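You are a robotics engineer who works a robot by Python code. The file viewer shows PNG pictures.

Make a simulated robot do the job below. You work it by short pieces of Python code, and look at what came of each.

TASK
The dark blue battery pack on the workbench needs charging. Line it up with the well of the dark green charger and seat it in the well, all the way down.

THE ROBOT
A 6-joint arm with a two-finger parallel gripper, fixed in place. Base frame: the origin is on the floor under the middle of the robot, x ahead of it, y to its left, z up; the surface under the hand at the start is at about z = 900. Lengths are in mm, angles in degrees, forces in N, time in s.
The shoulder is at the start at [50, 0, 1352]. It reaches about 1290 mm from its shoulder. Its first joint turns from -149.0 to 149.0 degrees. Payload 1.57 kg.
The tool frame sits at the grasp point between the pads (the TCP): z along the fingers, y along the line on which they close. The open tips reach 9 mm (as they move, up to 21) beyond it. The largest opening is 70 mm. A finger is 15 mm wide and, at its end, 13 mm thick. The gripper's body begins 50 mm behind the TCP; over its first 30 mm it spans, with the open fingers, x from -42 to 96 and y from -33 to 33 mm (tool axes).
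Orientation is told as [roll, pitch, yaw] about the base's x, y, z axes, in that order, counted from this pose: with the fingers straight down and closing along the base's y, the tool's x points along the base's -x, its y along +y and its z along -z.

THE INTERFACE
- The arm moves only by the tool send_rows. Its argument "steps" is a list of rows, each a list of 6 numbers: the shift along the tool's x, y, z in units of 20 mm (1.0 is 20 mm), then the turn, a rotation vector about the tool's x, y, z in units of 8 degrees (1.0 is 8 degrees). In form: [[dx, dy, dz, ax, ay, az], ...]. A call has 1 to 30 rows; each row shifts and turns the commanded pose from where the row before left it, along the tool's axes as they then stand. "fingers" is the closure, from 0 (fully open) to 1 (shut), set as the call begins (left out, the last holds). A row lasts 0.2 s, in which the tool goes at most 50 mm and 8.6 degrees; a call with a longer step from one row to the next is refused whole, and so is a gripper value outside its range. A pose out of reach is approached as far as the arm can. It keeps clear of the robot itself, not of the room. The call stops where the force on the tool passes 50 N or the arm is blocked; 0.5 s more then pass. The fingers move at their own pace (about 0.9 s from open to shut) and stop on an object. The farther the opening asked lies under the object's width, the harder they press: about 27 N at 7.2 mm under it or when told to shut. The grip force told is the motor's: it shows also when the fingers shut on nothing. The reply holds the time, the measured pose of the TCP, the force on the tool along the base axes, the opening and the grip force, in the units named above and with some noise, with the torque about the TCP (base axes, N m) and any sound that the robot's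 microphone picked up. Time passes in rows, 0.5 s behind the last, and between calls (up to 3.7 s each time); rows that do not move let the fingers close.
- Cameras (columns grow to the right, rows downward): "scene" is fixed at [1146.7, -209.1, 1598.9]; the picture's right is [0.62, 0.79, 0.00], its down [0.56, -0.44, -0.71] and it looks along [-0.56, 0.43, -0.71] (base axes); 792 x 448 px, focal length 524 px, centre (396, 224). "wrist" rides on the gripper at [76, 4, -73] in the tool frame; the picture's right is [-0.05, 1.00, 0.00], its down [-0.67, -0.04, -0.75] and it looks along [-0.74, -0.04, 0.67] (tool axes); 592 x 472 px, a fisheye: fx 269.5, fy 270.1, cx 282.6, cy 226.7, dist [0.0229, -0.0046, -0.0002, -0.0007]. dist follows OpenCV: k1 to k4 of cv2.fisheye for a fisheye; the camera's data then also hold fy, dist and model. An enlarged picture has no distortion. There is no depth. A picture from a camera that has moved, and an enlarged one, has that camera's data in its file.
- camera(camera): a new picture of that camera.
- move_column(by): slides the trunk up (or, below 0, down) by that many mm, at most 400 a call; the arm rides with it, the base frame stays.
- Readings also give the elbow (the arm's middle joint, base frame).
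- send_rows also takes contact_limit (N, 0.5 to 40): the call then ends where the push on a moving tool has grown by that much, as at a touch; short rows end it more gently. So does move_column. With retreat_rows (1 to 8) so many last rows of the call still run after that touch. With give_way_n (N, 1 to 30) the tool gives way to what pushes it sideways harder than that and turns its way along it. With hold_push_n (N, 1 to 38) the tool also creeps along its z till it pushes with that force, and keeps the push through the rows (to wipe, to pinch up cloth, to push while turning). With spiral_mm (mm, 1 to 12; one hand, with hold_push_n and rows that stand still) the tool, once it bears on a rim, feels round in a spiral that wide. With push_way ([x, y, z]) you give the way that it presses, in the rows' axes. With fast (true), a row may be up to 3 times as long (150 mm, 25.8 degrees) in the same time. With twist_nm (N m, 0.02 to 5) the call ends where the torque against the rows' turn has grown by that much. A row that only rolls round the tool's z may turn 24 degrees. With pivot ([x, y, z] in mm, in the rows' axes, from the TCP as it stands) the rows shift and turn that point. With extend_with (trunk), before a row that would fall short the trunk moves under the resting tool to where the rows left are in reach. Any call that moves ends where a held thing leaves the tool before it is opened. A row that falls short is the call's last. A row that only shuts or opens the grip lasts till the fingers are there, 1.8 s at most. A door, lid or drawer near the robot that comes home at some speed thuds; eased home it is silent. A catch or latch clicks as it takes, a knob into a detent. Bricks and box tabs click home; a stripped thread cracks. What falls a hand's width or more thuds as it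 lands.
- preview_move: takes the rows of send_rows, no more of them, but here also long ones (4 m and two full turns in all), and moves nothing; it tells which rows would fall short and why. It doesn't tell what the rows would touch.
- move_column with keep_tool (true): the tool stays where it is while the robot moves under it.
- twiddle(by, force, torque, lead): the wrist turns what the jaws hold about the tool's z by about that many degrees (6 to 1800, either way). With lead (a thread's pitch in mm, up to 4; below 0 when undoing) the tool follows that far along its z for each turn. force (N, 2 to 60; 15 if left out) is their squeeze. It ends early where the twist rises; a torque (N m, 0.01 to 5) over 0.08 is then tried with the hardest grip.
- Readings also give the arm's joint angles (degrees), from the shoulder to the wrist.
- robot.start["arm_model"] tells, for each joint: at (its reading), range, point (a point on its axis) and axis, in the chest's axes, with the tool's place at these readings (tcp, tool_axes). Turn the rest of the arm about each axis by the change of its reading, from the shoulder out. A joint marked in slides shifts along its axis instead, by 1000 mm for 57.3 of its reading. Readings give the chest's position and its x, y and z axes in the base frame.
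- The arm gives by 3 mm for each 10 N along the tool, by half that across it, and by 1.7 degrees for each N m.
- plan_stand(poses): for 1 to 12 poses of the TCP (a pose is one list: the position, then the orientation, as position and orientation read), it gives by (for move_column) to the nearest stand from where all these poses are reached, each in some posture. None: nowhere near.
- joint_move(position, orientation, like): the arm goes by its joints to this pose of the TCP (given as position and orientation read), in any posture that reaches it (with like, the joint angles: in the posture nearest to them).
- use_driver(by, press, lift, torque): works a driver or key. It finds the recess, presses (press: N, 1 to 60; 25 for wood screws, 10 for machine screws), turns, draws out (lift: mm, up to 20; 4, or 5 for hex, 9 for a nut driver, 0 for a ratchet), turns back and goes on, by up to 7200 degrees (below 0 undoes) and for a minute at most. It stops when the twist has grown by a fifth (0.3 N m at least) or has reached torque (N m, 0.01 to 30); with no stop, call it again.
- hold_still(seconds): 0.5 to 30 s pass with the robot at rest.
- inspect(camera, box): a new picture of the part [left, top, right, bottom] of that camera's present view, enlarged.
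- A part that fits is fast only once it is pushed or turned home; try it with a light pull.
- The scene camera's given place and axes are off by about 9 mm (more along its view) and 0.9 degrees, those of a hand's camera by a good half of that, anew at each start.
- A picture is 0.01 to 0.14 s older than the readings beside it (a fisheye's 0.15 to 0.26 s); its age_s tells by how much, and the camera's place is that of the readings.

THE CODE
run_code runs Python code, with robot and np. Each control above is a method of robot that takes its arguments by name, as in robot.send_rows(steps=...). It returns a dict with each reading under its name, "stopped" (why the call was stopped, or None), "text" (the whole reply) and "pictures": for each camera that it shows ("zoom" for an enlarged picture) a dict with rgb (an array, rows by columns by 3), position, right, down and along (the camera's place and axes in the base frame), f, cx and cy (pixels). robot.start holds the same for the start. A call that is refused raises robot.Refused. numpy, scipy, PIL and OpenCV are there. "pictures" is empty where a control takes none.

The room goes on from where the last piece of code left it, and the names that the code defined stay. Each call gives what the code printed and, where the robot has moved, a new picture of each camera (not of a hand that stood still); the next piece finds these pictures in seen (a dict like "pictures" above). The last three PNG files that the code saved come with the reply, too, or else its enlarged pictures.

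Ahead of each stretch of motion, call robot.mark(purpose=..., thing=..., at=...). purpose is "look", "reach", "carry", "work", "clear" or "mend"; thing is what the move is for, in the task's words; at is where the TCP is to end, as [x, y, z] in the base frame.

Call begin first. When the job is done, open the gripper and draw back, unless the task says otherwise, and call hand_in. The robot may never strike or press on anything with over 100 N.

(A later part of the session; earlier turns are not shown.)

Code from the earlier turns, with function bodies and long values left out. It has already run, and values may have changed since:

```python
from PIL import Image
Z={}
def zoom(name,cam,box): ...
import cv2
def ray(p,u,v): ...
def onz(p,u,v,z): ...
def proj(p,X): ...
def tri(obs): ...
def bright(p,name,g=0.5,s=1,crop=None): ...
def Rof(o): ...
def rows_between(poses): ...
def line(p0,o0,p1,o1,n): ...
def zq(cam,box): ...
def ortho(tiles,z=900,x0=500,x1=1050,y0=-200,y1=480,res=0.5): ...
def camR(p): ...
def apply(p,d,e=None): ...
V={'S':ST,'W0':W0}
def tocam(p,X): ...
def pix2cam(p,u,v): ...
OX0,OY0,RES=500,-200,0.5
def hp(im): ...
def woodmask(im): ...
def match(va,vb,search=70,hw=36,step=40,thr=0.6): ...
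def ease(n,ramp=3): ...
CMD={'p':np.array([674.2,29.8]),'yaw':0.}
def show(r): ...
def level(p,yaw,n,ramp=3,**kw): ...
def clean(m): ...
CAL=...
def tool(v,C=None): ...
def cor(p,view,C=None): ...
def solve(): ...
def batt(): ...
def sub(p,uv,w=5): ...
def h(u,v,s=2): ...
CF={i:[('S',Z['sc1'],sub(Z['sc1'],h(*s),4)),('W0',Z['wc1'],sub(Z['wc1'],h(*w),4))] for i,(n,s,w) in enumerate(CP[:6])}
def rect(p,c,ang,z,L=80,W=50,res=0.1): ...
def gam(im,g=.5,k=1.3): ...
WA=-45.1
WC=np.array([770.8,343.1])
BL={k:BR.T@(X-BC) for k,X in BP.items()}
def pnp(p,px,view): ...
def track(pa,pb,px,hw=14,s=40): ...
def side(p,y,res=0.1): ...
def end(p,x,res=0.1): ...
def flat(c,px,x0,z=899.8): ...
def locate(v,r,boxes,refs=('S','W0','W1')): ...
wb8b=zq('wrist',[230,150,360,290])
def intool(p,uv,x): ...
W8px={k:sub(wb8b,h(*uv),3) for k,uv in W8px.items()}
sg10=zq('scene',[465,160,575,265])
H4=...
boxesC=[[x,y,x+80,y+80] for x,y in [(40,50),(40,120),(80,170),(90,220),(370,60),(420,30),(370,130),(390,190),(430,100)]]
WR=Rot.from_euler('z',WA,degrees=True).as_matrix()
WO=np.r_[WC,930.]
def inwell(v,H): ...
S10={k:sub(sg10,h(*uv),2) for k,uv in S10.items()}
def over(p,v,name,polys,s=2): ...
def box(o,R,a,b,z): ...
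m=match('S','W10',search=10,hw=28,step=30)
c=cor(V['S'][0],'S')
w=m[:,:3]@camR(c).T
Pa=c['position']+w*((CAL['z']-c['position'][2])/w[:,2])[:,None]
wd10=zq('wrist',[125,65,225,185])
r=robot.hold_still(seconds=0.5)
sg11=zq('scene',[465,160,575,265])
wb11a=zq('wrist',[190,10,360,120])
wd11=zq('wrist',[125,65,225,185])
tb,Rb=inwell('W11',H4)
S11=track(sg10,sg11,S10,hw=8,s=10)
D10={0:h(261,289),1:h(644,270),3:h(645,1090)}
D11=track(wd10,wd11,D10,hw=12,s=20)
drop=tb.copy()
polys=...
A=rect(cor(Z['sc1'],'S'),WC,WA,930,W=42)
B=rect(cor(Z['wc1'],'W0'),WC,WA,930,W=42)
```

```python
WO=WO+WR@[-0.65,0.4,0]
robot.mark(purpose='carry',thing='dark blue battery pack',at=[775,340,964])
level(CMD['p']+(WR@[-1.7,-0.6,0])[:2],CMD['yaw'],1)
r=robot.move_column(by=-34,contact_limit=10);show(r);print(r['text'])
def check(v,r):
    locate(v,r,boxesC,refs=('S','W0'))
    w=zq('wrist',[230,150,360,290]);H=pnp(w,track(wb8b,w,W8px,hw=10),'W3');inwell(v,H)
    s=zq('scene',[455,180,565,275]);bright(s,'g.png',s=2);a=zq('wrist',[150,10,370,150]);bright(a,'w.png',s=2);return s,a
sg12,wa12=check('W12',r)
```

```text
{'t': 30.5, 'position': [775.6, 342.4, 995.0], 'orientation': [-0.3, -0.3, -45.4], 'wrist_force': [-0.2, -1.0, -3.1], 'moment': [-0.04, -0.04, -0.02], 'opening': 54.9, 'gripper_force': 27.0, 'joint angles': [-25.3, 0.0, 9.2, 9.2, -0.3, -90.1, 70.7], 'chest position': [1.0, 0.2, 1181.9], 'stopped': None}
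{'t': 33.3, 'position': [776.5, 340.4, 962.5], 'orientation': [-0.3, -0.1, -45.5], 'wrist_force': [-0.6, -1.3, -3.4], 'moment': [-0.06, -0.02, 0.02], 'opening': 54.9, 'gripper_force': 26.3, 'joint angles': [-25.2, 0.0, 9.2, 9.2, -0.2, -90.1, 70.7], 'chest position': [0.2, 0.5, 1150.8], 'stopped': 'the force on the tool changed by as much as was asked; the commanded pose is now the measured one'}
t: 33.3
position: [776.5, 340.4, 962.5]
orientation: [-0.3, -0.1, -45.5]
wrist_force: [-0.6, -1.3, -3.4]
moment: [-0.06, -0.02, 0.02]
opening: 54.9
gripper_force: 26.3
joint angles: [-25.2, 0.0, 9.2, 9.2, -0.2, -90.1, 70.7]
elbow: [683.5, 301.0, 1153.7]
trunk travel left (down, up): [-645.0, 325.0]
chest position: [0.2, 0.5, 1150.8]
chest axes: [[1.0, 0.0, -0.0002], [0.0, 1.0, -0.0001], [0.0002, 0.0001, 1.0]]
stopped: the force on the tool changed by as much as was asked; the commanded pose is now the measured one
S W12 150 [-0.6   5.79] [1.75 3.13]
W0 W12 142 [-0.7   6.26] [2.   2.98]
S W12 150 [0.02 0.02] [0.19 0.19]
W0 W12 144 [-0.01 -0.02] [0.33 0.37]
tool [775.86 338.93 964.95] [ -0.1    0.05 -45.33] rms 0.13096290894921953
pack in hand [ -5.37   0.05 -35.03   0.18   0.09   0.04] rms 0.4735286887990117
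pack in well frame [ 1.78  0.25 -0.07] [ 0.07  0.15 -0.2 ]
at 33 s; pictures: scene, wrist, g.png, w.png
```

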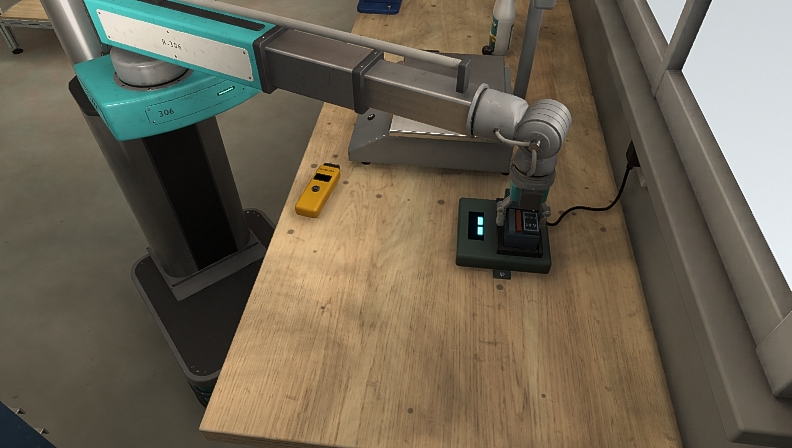

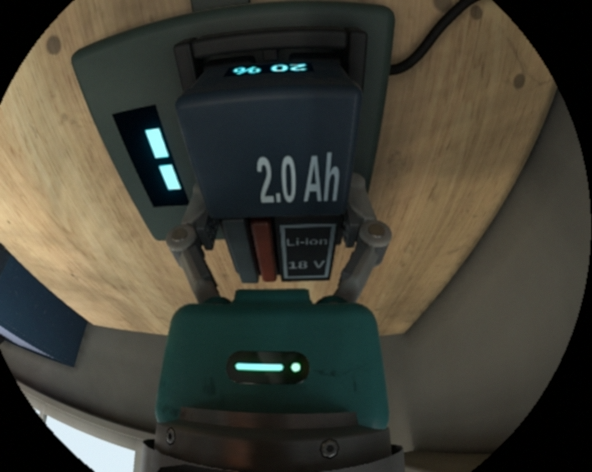

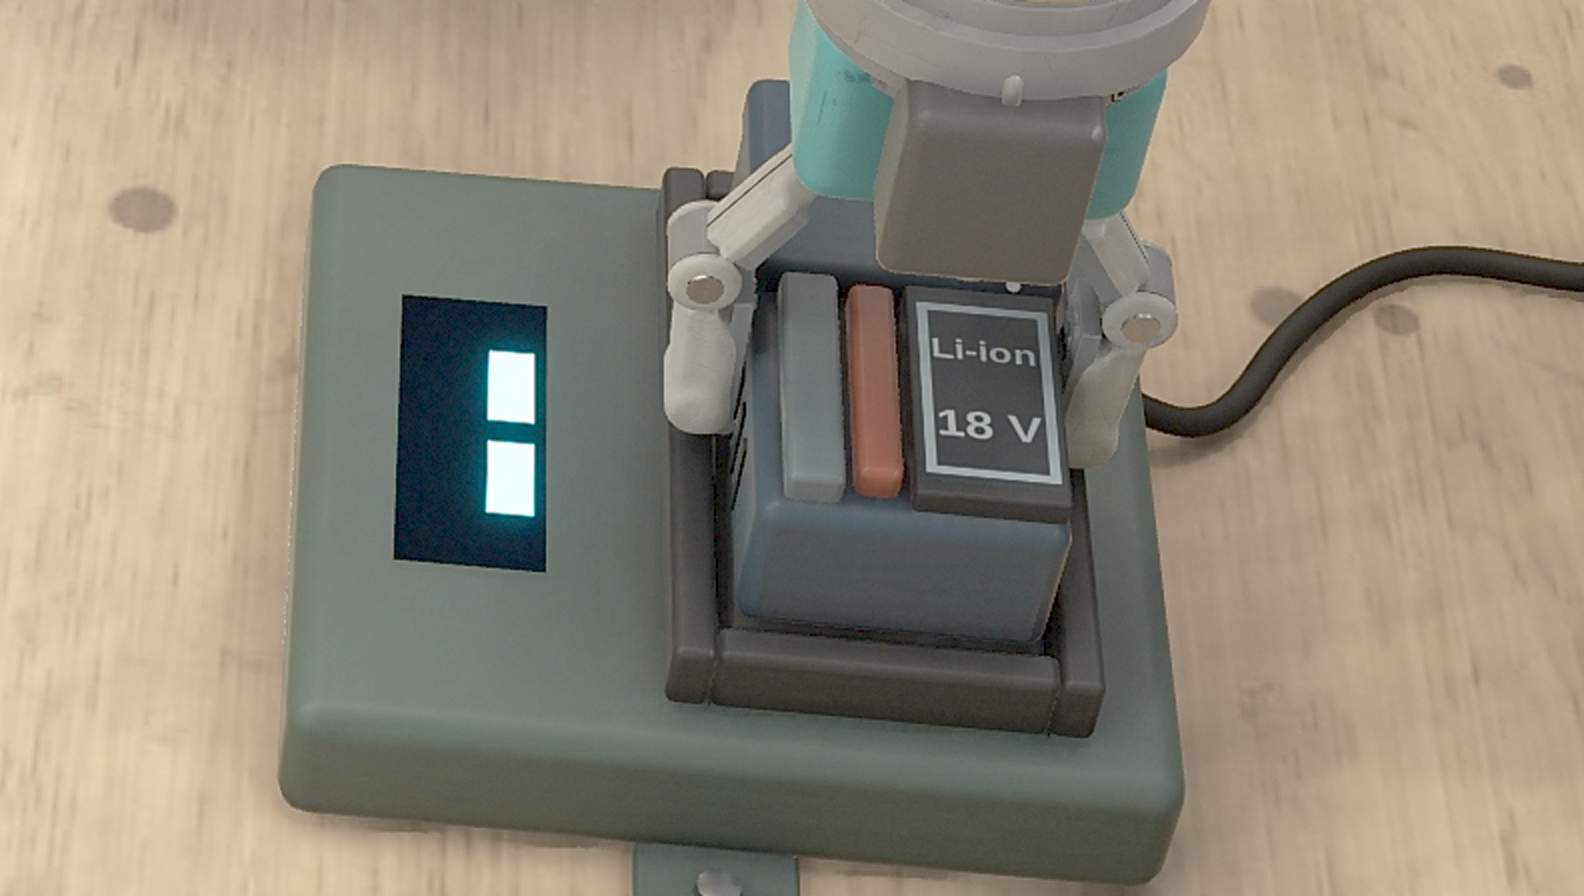

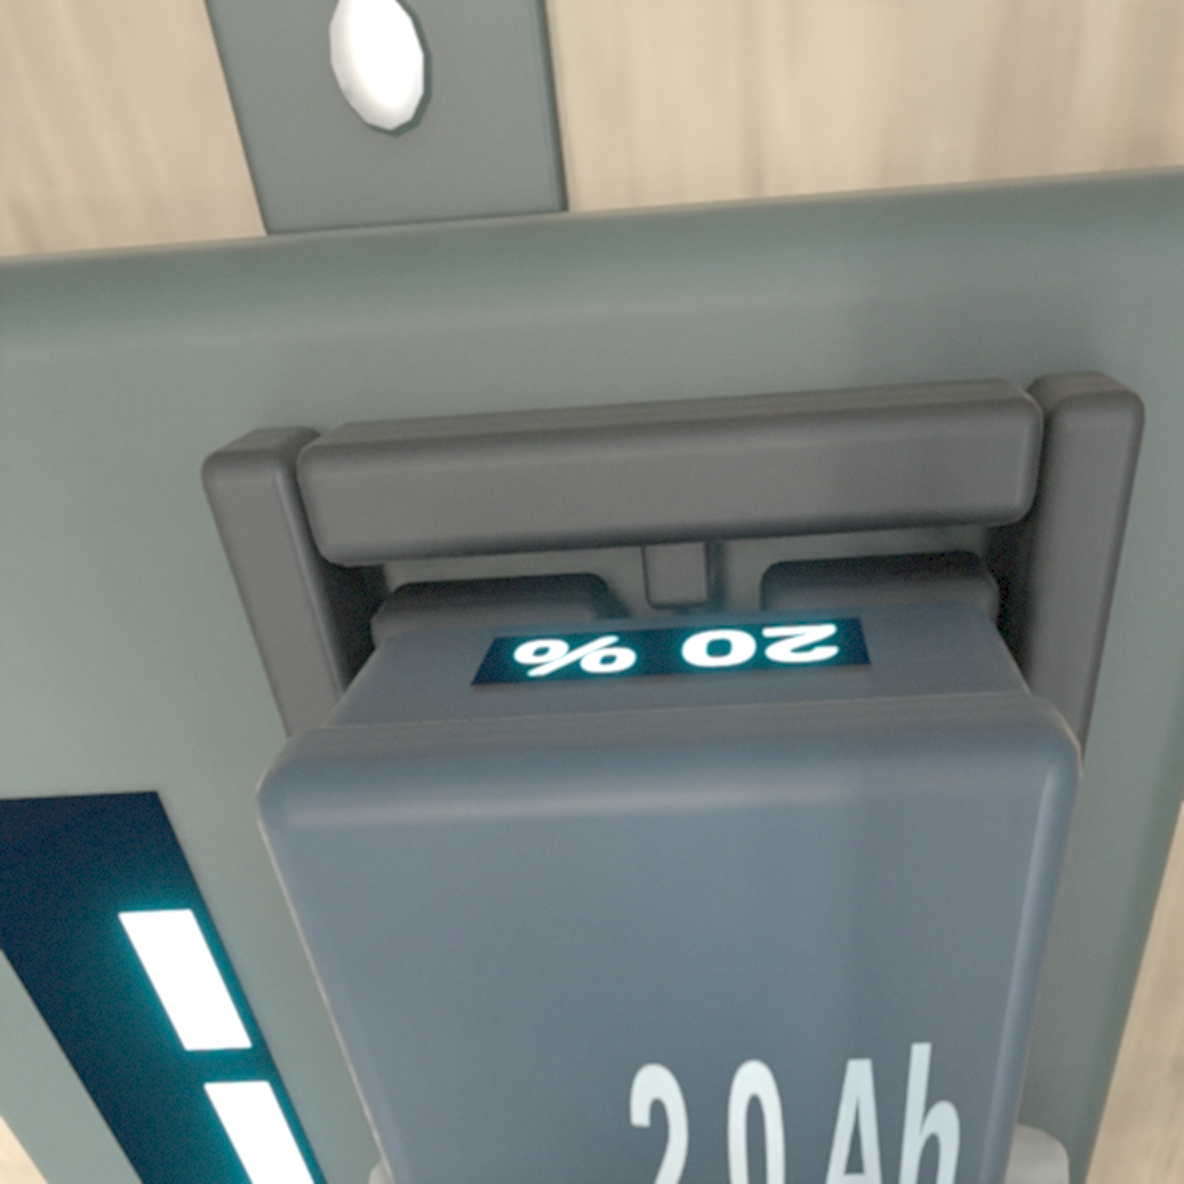

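```python
robot.mark(purpose='work',thing='dark blue battery pack',at=[776,340,962])
r=robot.move_column(by=-5,contact_limit=22);show(r);print(r['text'])
sg13,wa13=check('W13',r)
```

```text
{'t': 34.3, 'position': [776.9, 341.6, 963.7], 'orientation': [0.1, 0.1, -45.5], 'wrist_force': [-0.1, 0.8, -3.2], 'moment': [-0.03, -0.02, 0.01], 'opening': 54.9, 'gripper_force': 27.1, 'joint angles': [-25.2, 0.0, 9.2, 9.2, 0.1, -89.9, 70.6], 'chest position': [-0.7, 0.4, 1150.7], 'stopped': 'the force on the tool changed by as much as was asked; the commanded pose is now the measured one'}
t: 34.3
position: [776.9, 341.6, 963.7]
orientation: [0.1, 0.1, -45.5]
wrist_force: [-0.1, 0.8, -3.2]
moment: [-0.03, -0.02, 0.01]
opening: 54.9
gripper_force: 27.1
joint angles: [-25.2, 0.0, 9.2, 9.2, 0.1, -89.9, 70.6]
elbow: [687.1, 298.4, 1151.3]
trunk travel left (down, up): [-644.0, 326.0]
chest position: [-0.7, 0.4, 1150.7]
chest axes: [[1.0, 0.0, -0.0001], [0.0, 1.0, 0.0], [0.0001, 0.0, 1.0]]
stopped: the force on the tool changed by as much as was asked; the commanded pose is now the measured one
S W13 151 [-0.72  1.9 ] [1.44 1.42]
W0 W13 143 [-0.88  1.86] [1.65 1.61]
S W13 144 [0.02 0.01] [0.28 0.29]
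W0 W13 138 [-0.01 -0.03] [0.33 0.37]
tool [777.05 339.68 963.71] [  0.05  -0.05 -45.32] rms 0.16933923014394808
pack in hand [ -5.48   0.1  -33.56   0.29   0.31  -0.1 ] rms 0.4936031730574161
pack in well frame [2.03 1.76 0.15] [ 0.35  0.26 -0.32]
at 34 s; pictures: scene, wrist, g.png, w.png
```

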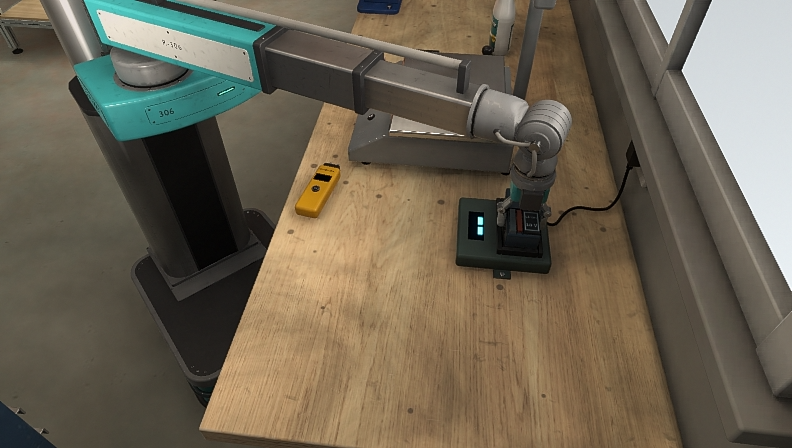

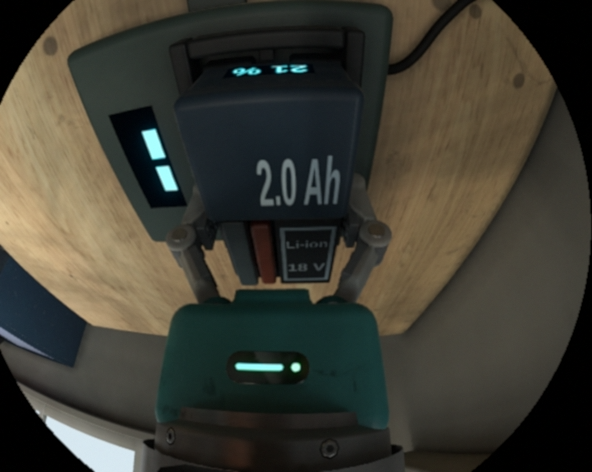

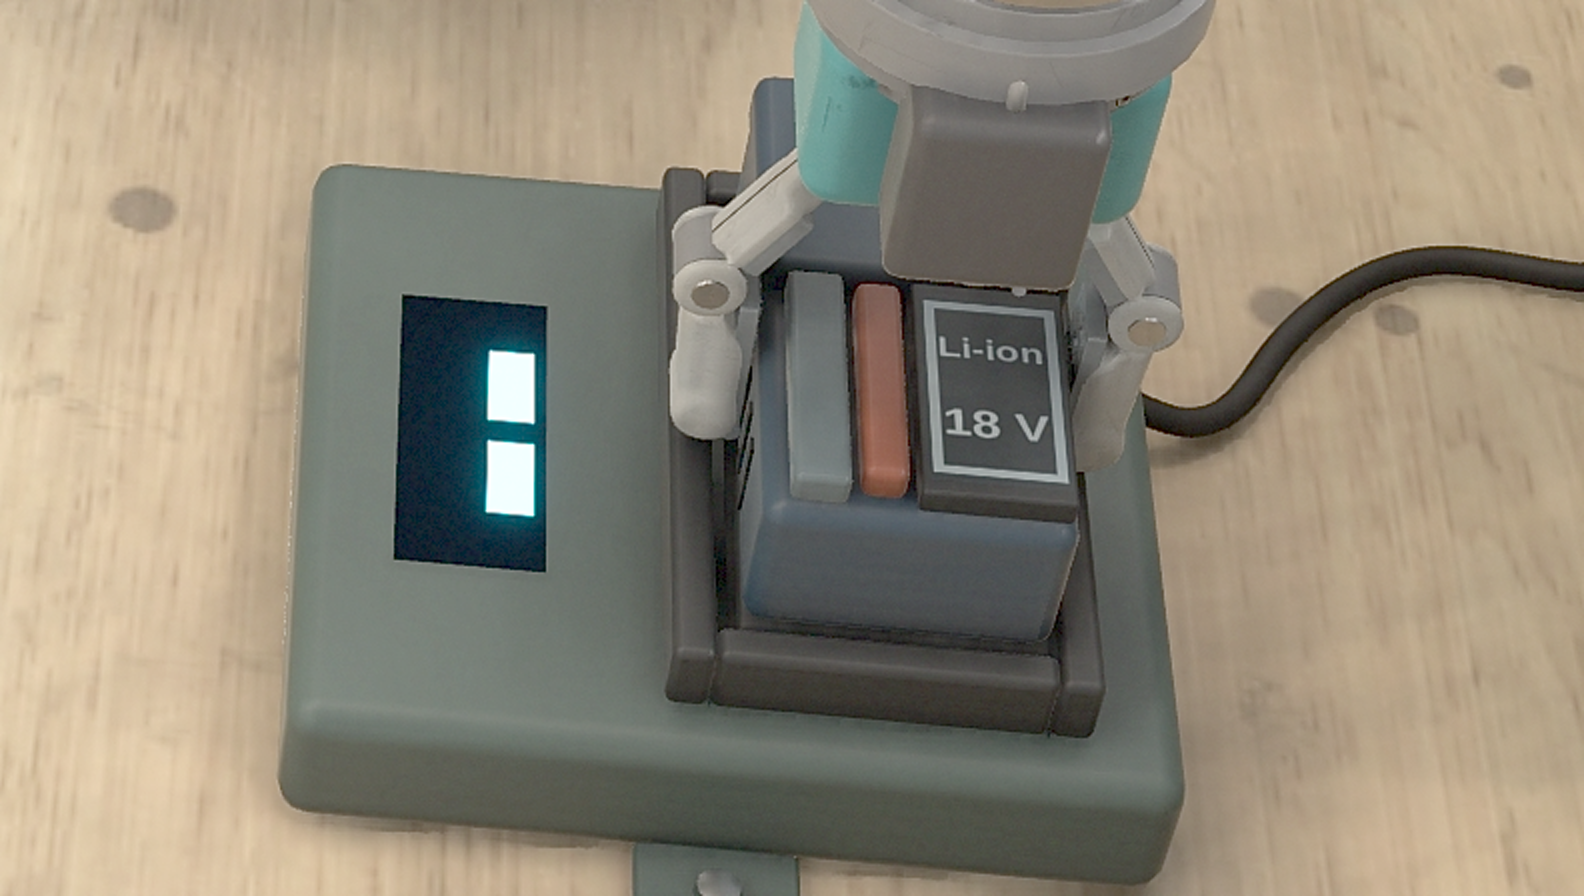

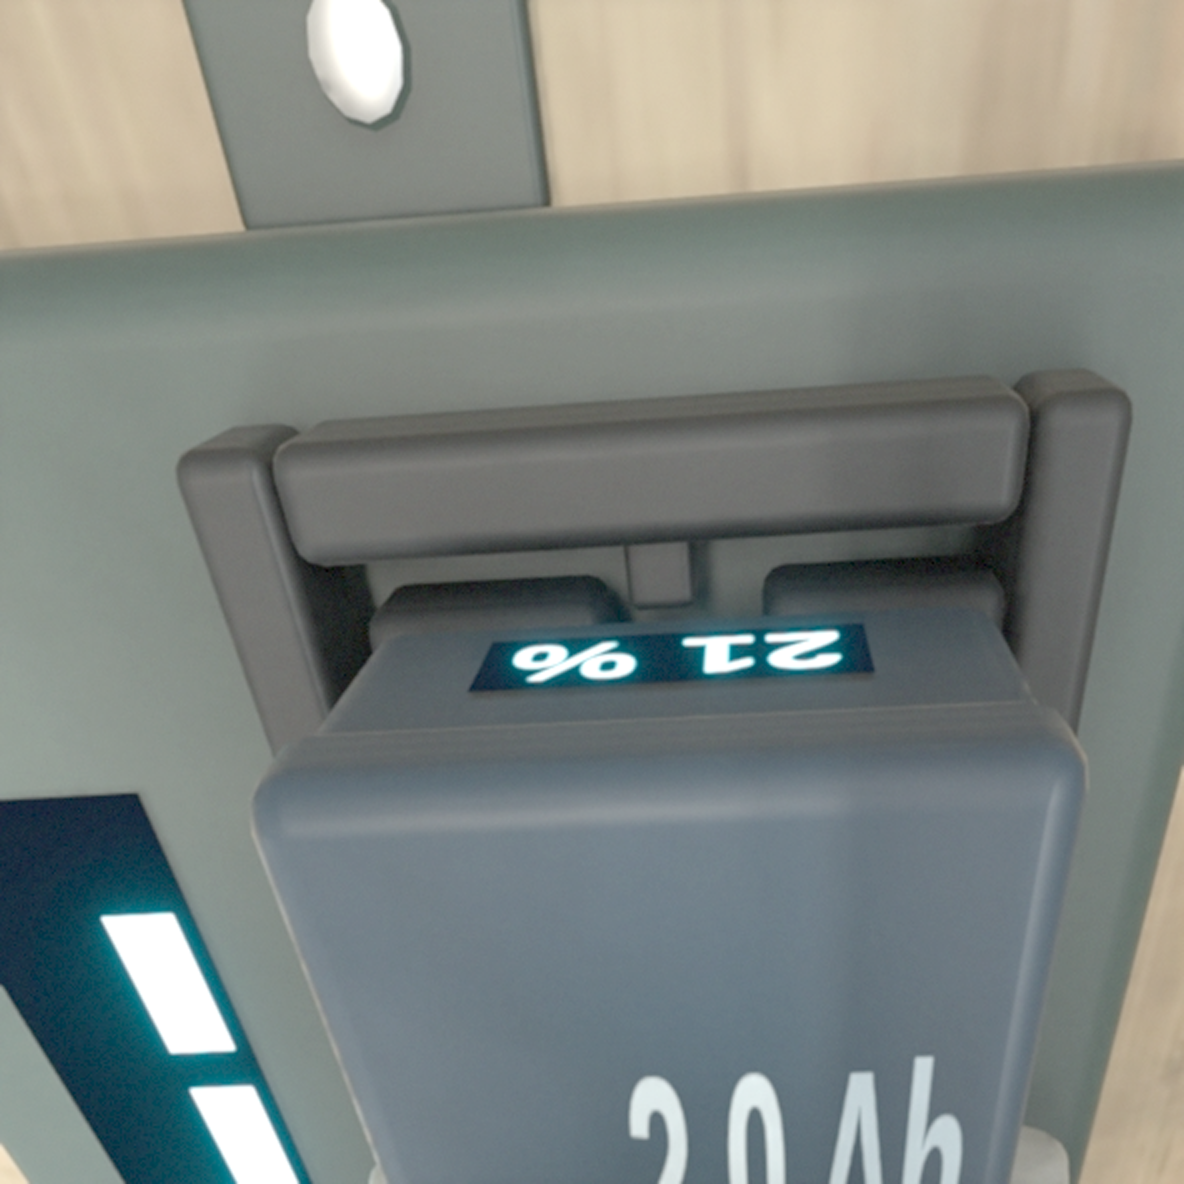

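```python
robot.mark(purpose='clear',thing='dark blue battery pack',at=[777,341,1085])
r=robot.send_rows(steps=[[0]*6],fingers=0);show(r)
sg14,wa14=check('W14',r)
```

```text
{'t': 35.1, 'position': [777.4, 341.3, 964.0], 'orientation': [0.1, 0.1, -45.5], 'wrist_force': [0.1, -0.4, 0.3], 'moment': [0.01, 0.01, 0.02], 'opening': 69.9, 'gripper_force': 0.0, 'joint angles': [-25.2, 0.0, 9.2, 9.2, 0.1, -89.9, 70.5], 'chest position': [-0.7, 0.4, 1150.2], 'stopped': None}
S W14 135 [0.34 2.96] [1.42 1.44]
W0 W14 129 [0.14 2.94] [1.44 1.46]
S W14 134 [0.02 0.01] [0.39 0.39]
W0 W14 128 [-0.03 -0.03] [0.43 0.42]
tool [776.4  339.04 964.37] [  0.05  -0.03 -45.29] rms 0.1322433897465552
pack in hand [ -5.53   0.42 -34.54   0.2    0.26   0.12] rms 0.5100948912768758
pack in well frame [ 1.96  1.16 -0.17] [ 0.25  0.24 -0.07]
at 35 s; pictures: scene, wrist, g.png, w.png
```

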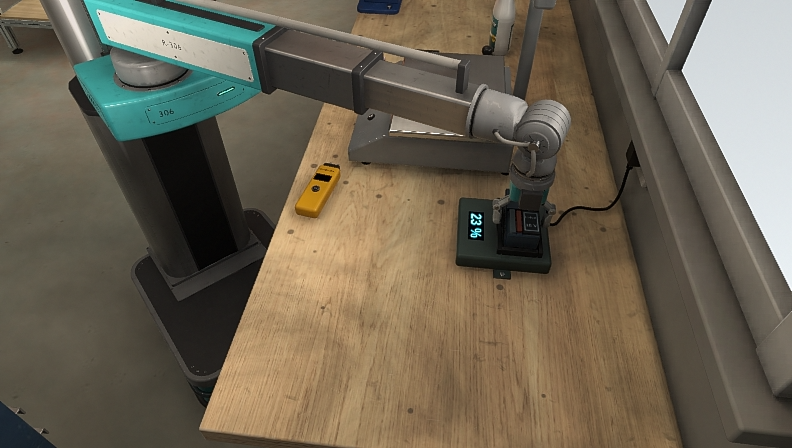

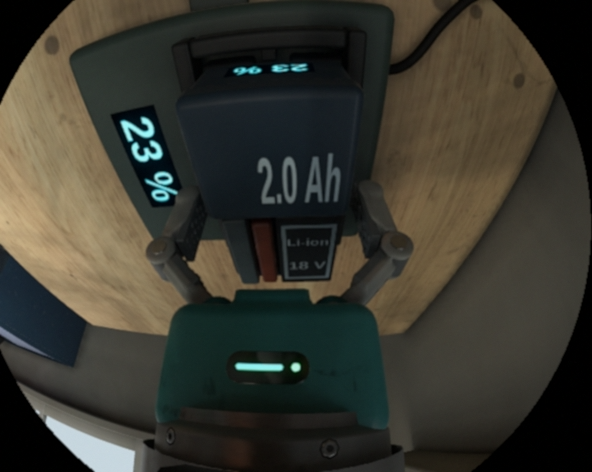

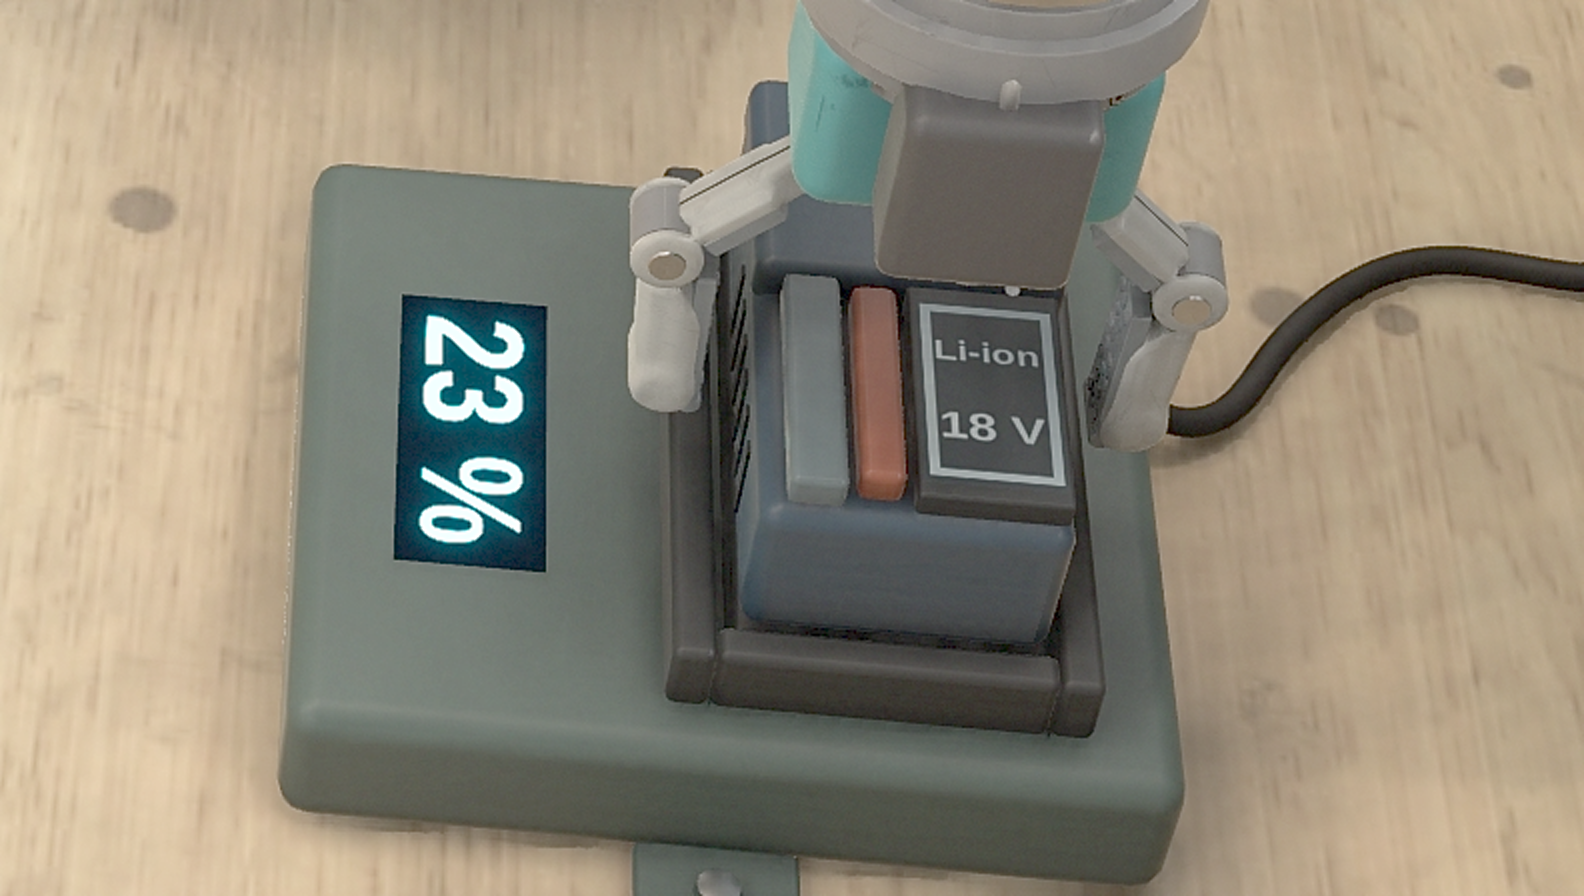

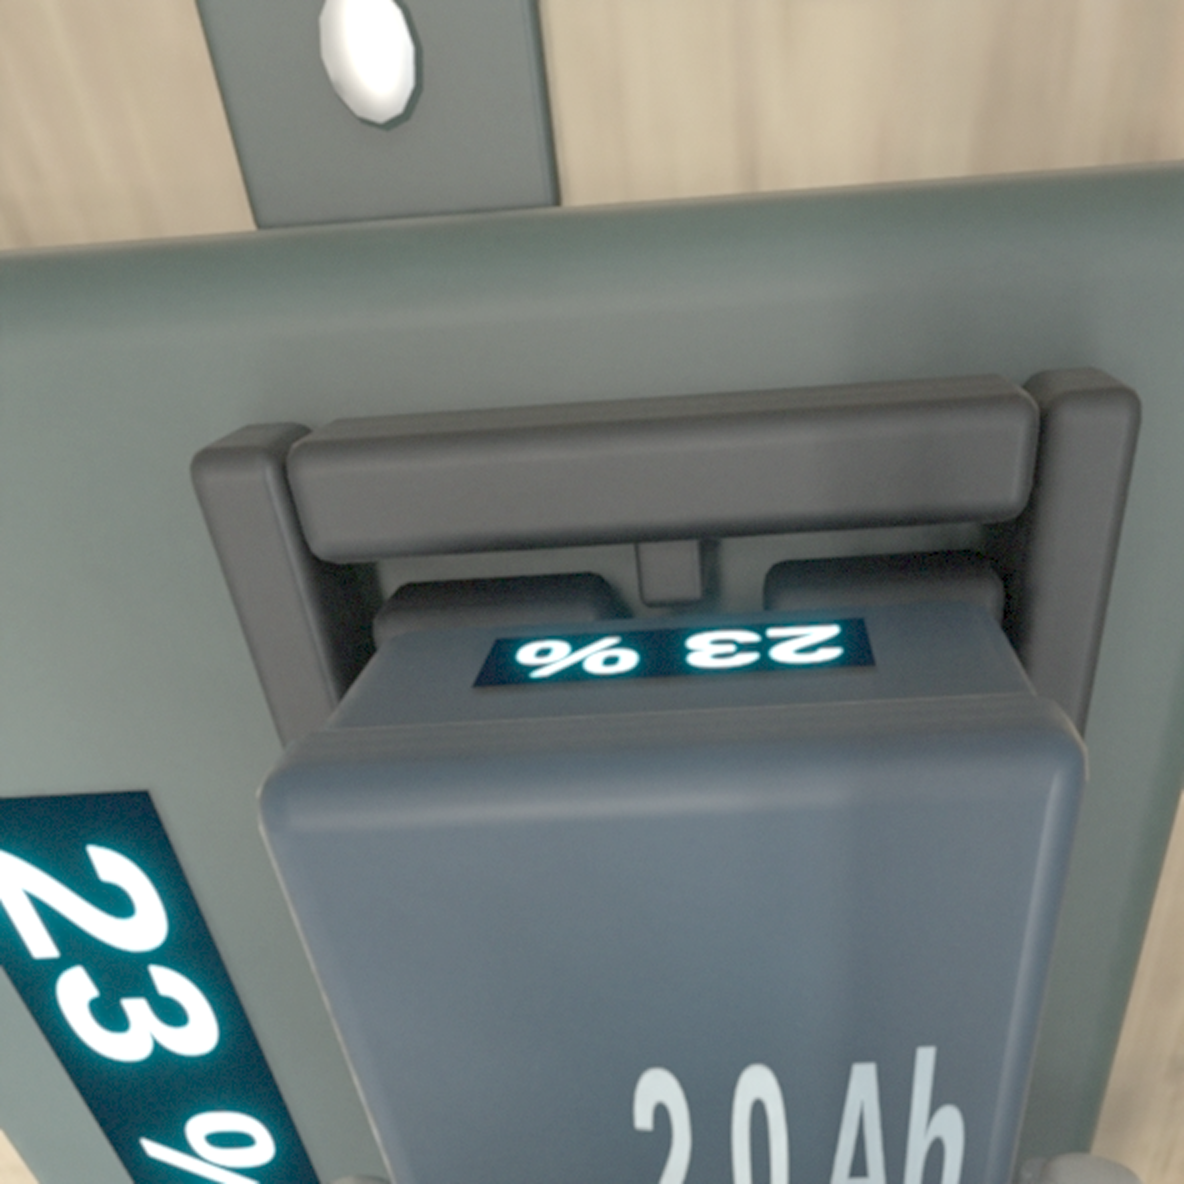

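```python
robot.mark(purpose='clear',thing='dark blue battery pack',at=[777,341,1104])
r=robot.move_column(by=140);show(r)
bright(zq('scene',[455,180,565,275]),'g.png',s=1.5)
```

```text
{'t': 37.2, 'position': [775.8, 341.4, 1103.2], 'orientation': [0.1, 0.1, -45.5], 'wrist_force': [-0.1, -0.7, 0.7], 'moment': [0.0, 0.05, -0.02], 'opening': 69.9, 'gripper_force': 0.1, 'joint angles': [-25.2, 0.0, 9.2, 9.2, 0.1, -89.9, 70.6], 'chest position': [0.4, 0.4, 1288.0], 'stopped': None}
at 37 s; pictures: scene, wrist, g.png
```

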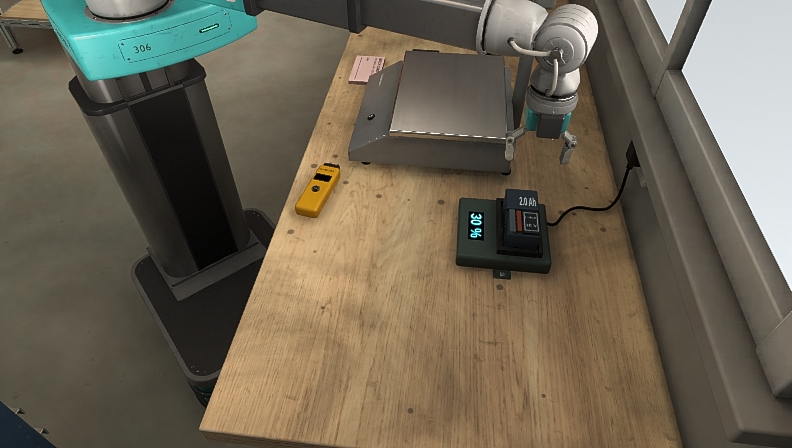

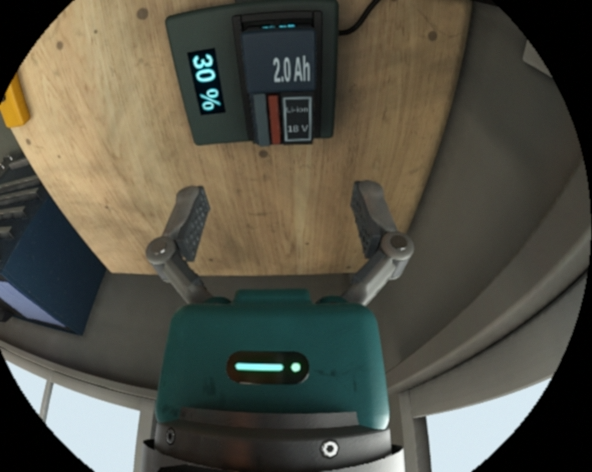

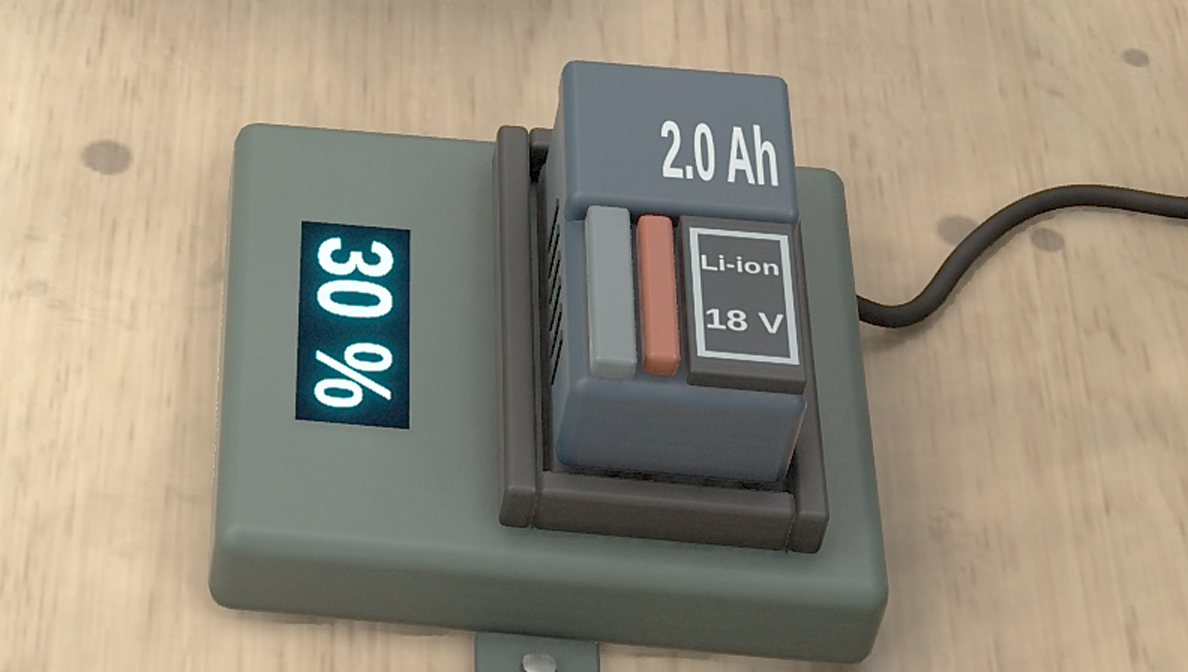

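Request:
hand_in()

```text
Handed in.
```

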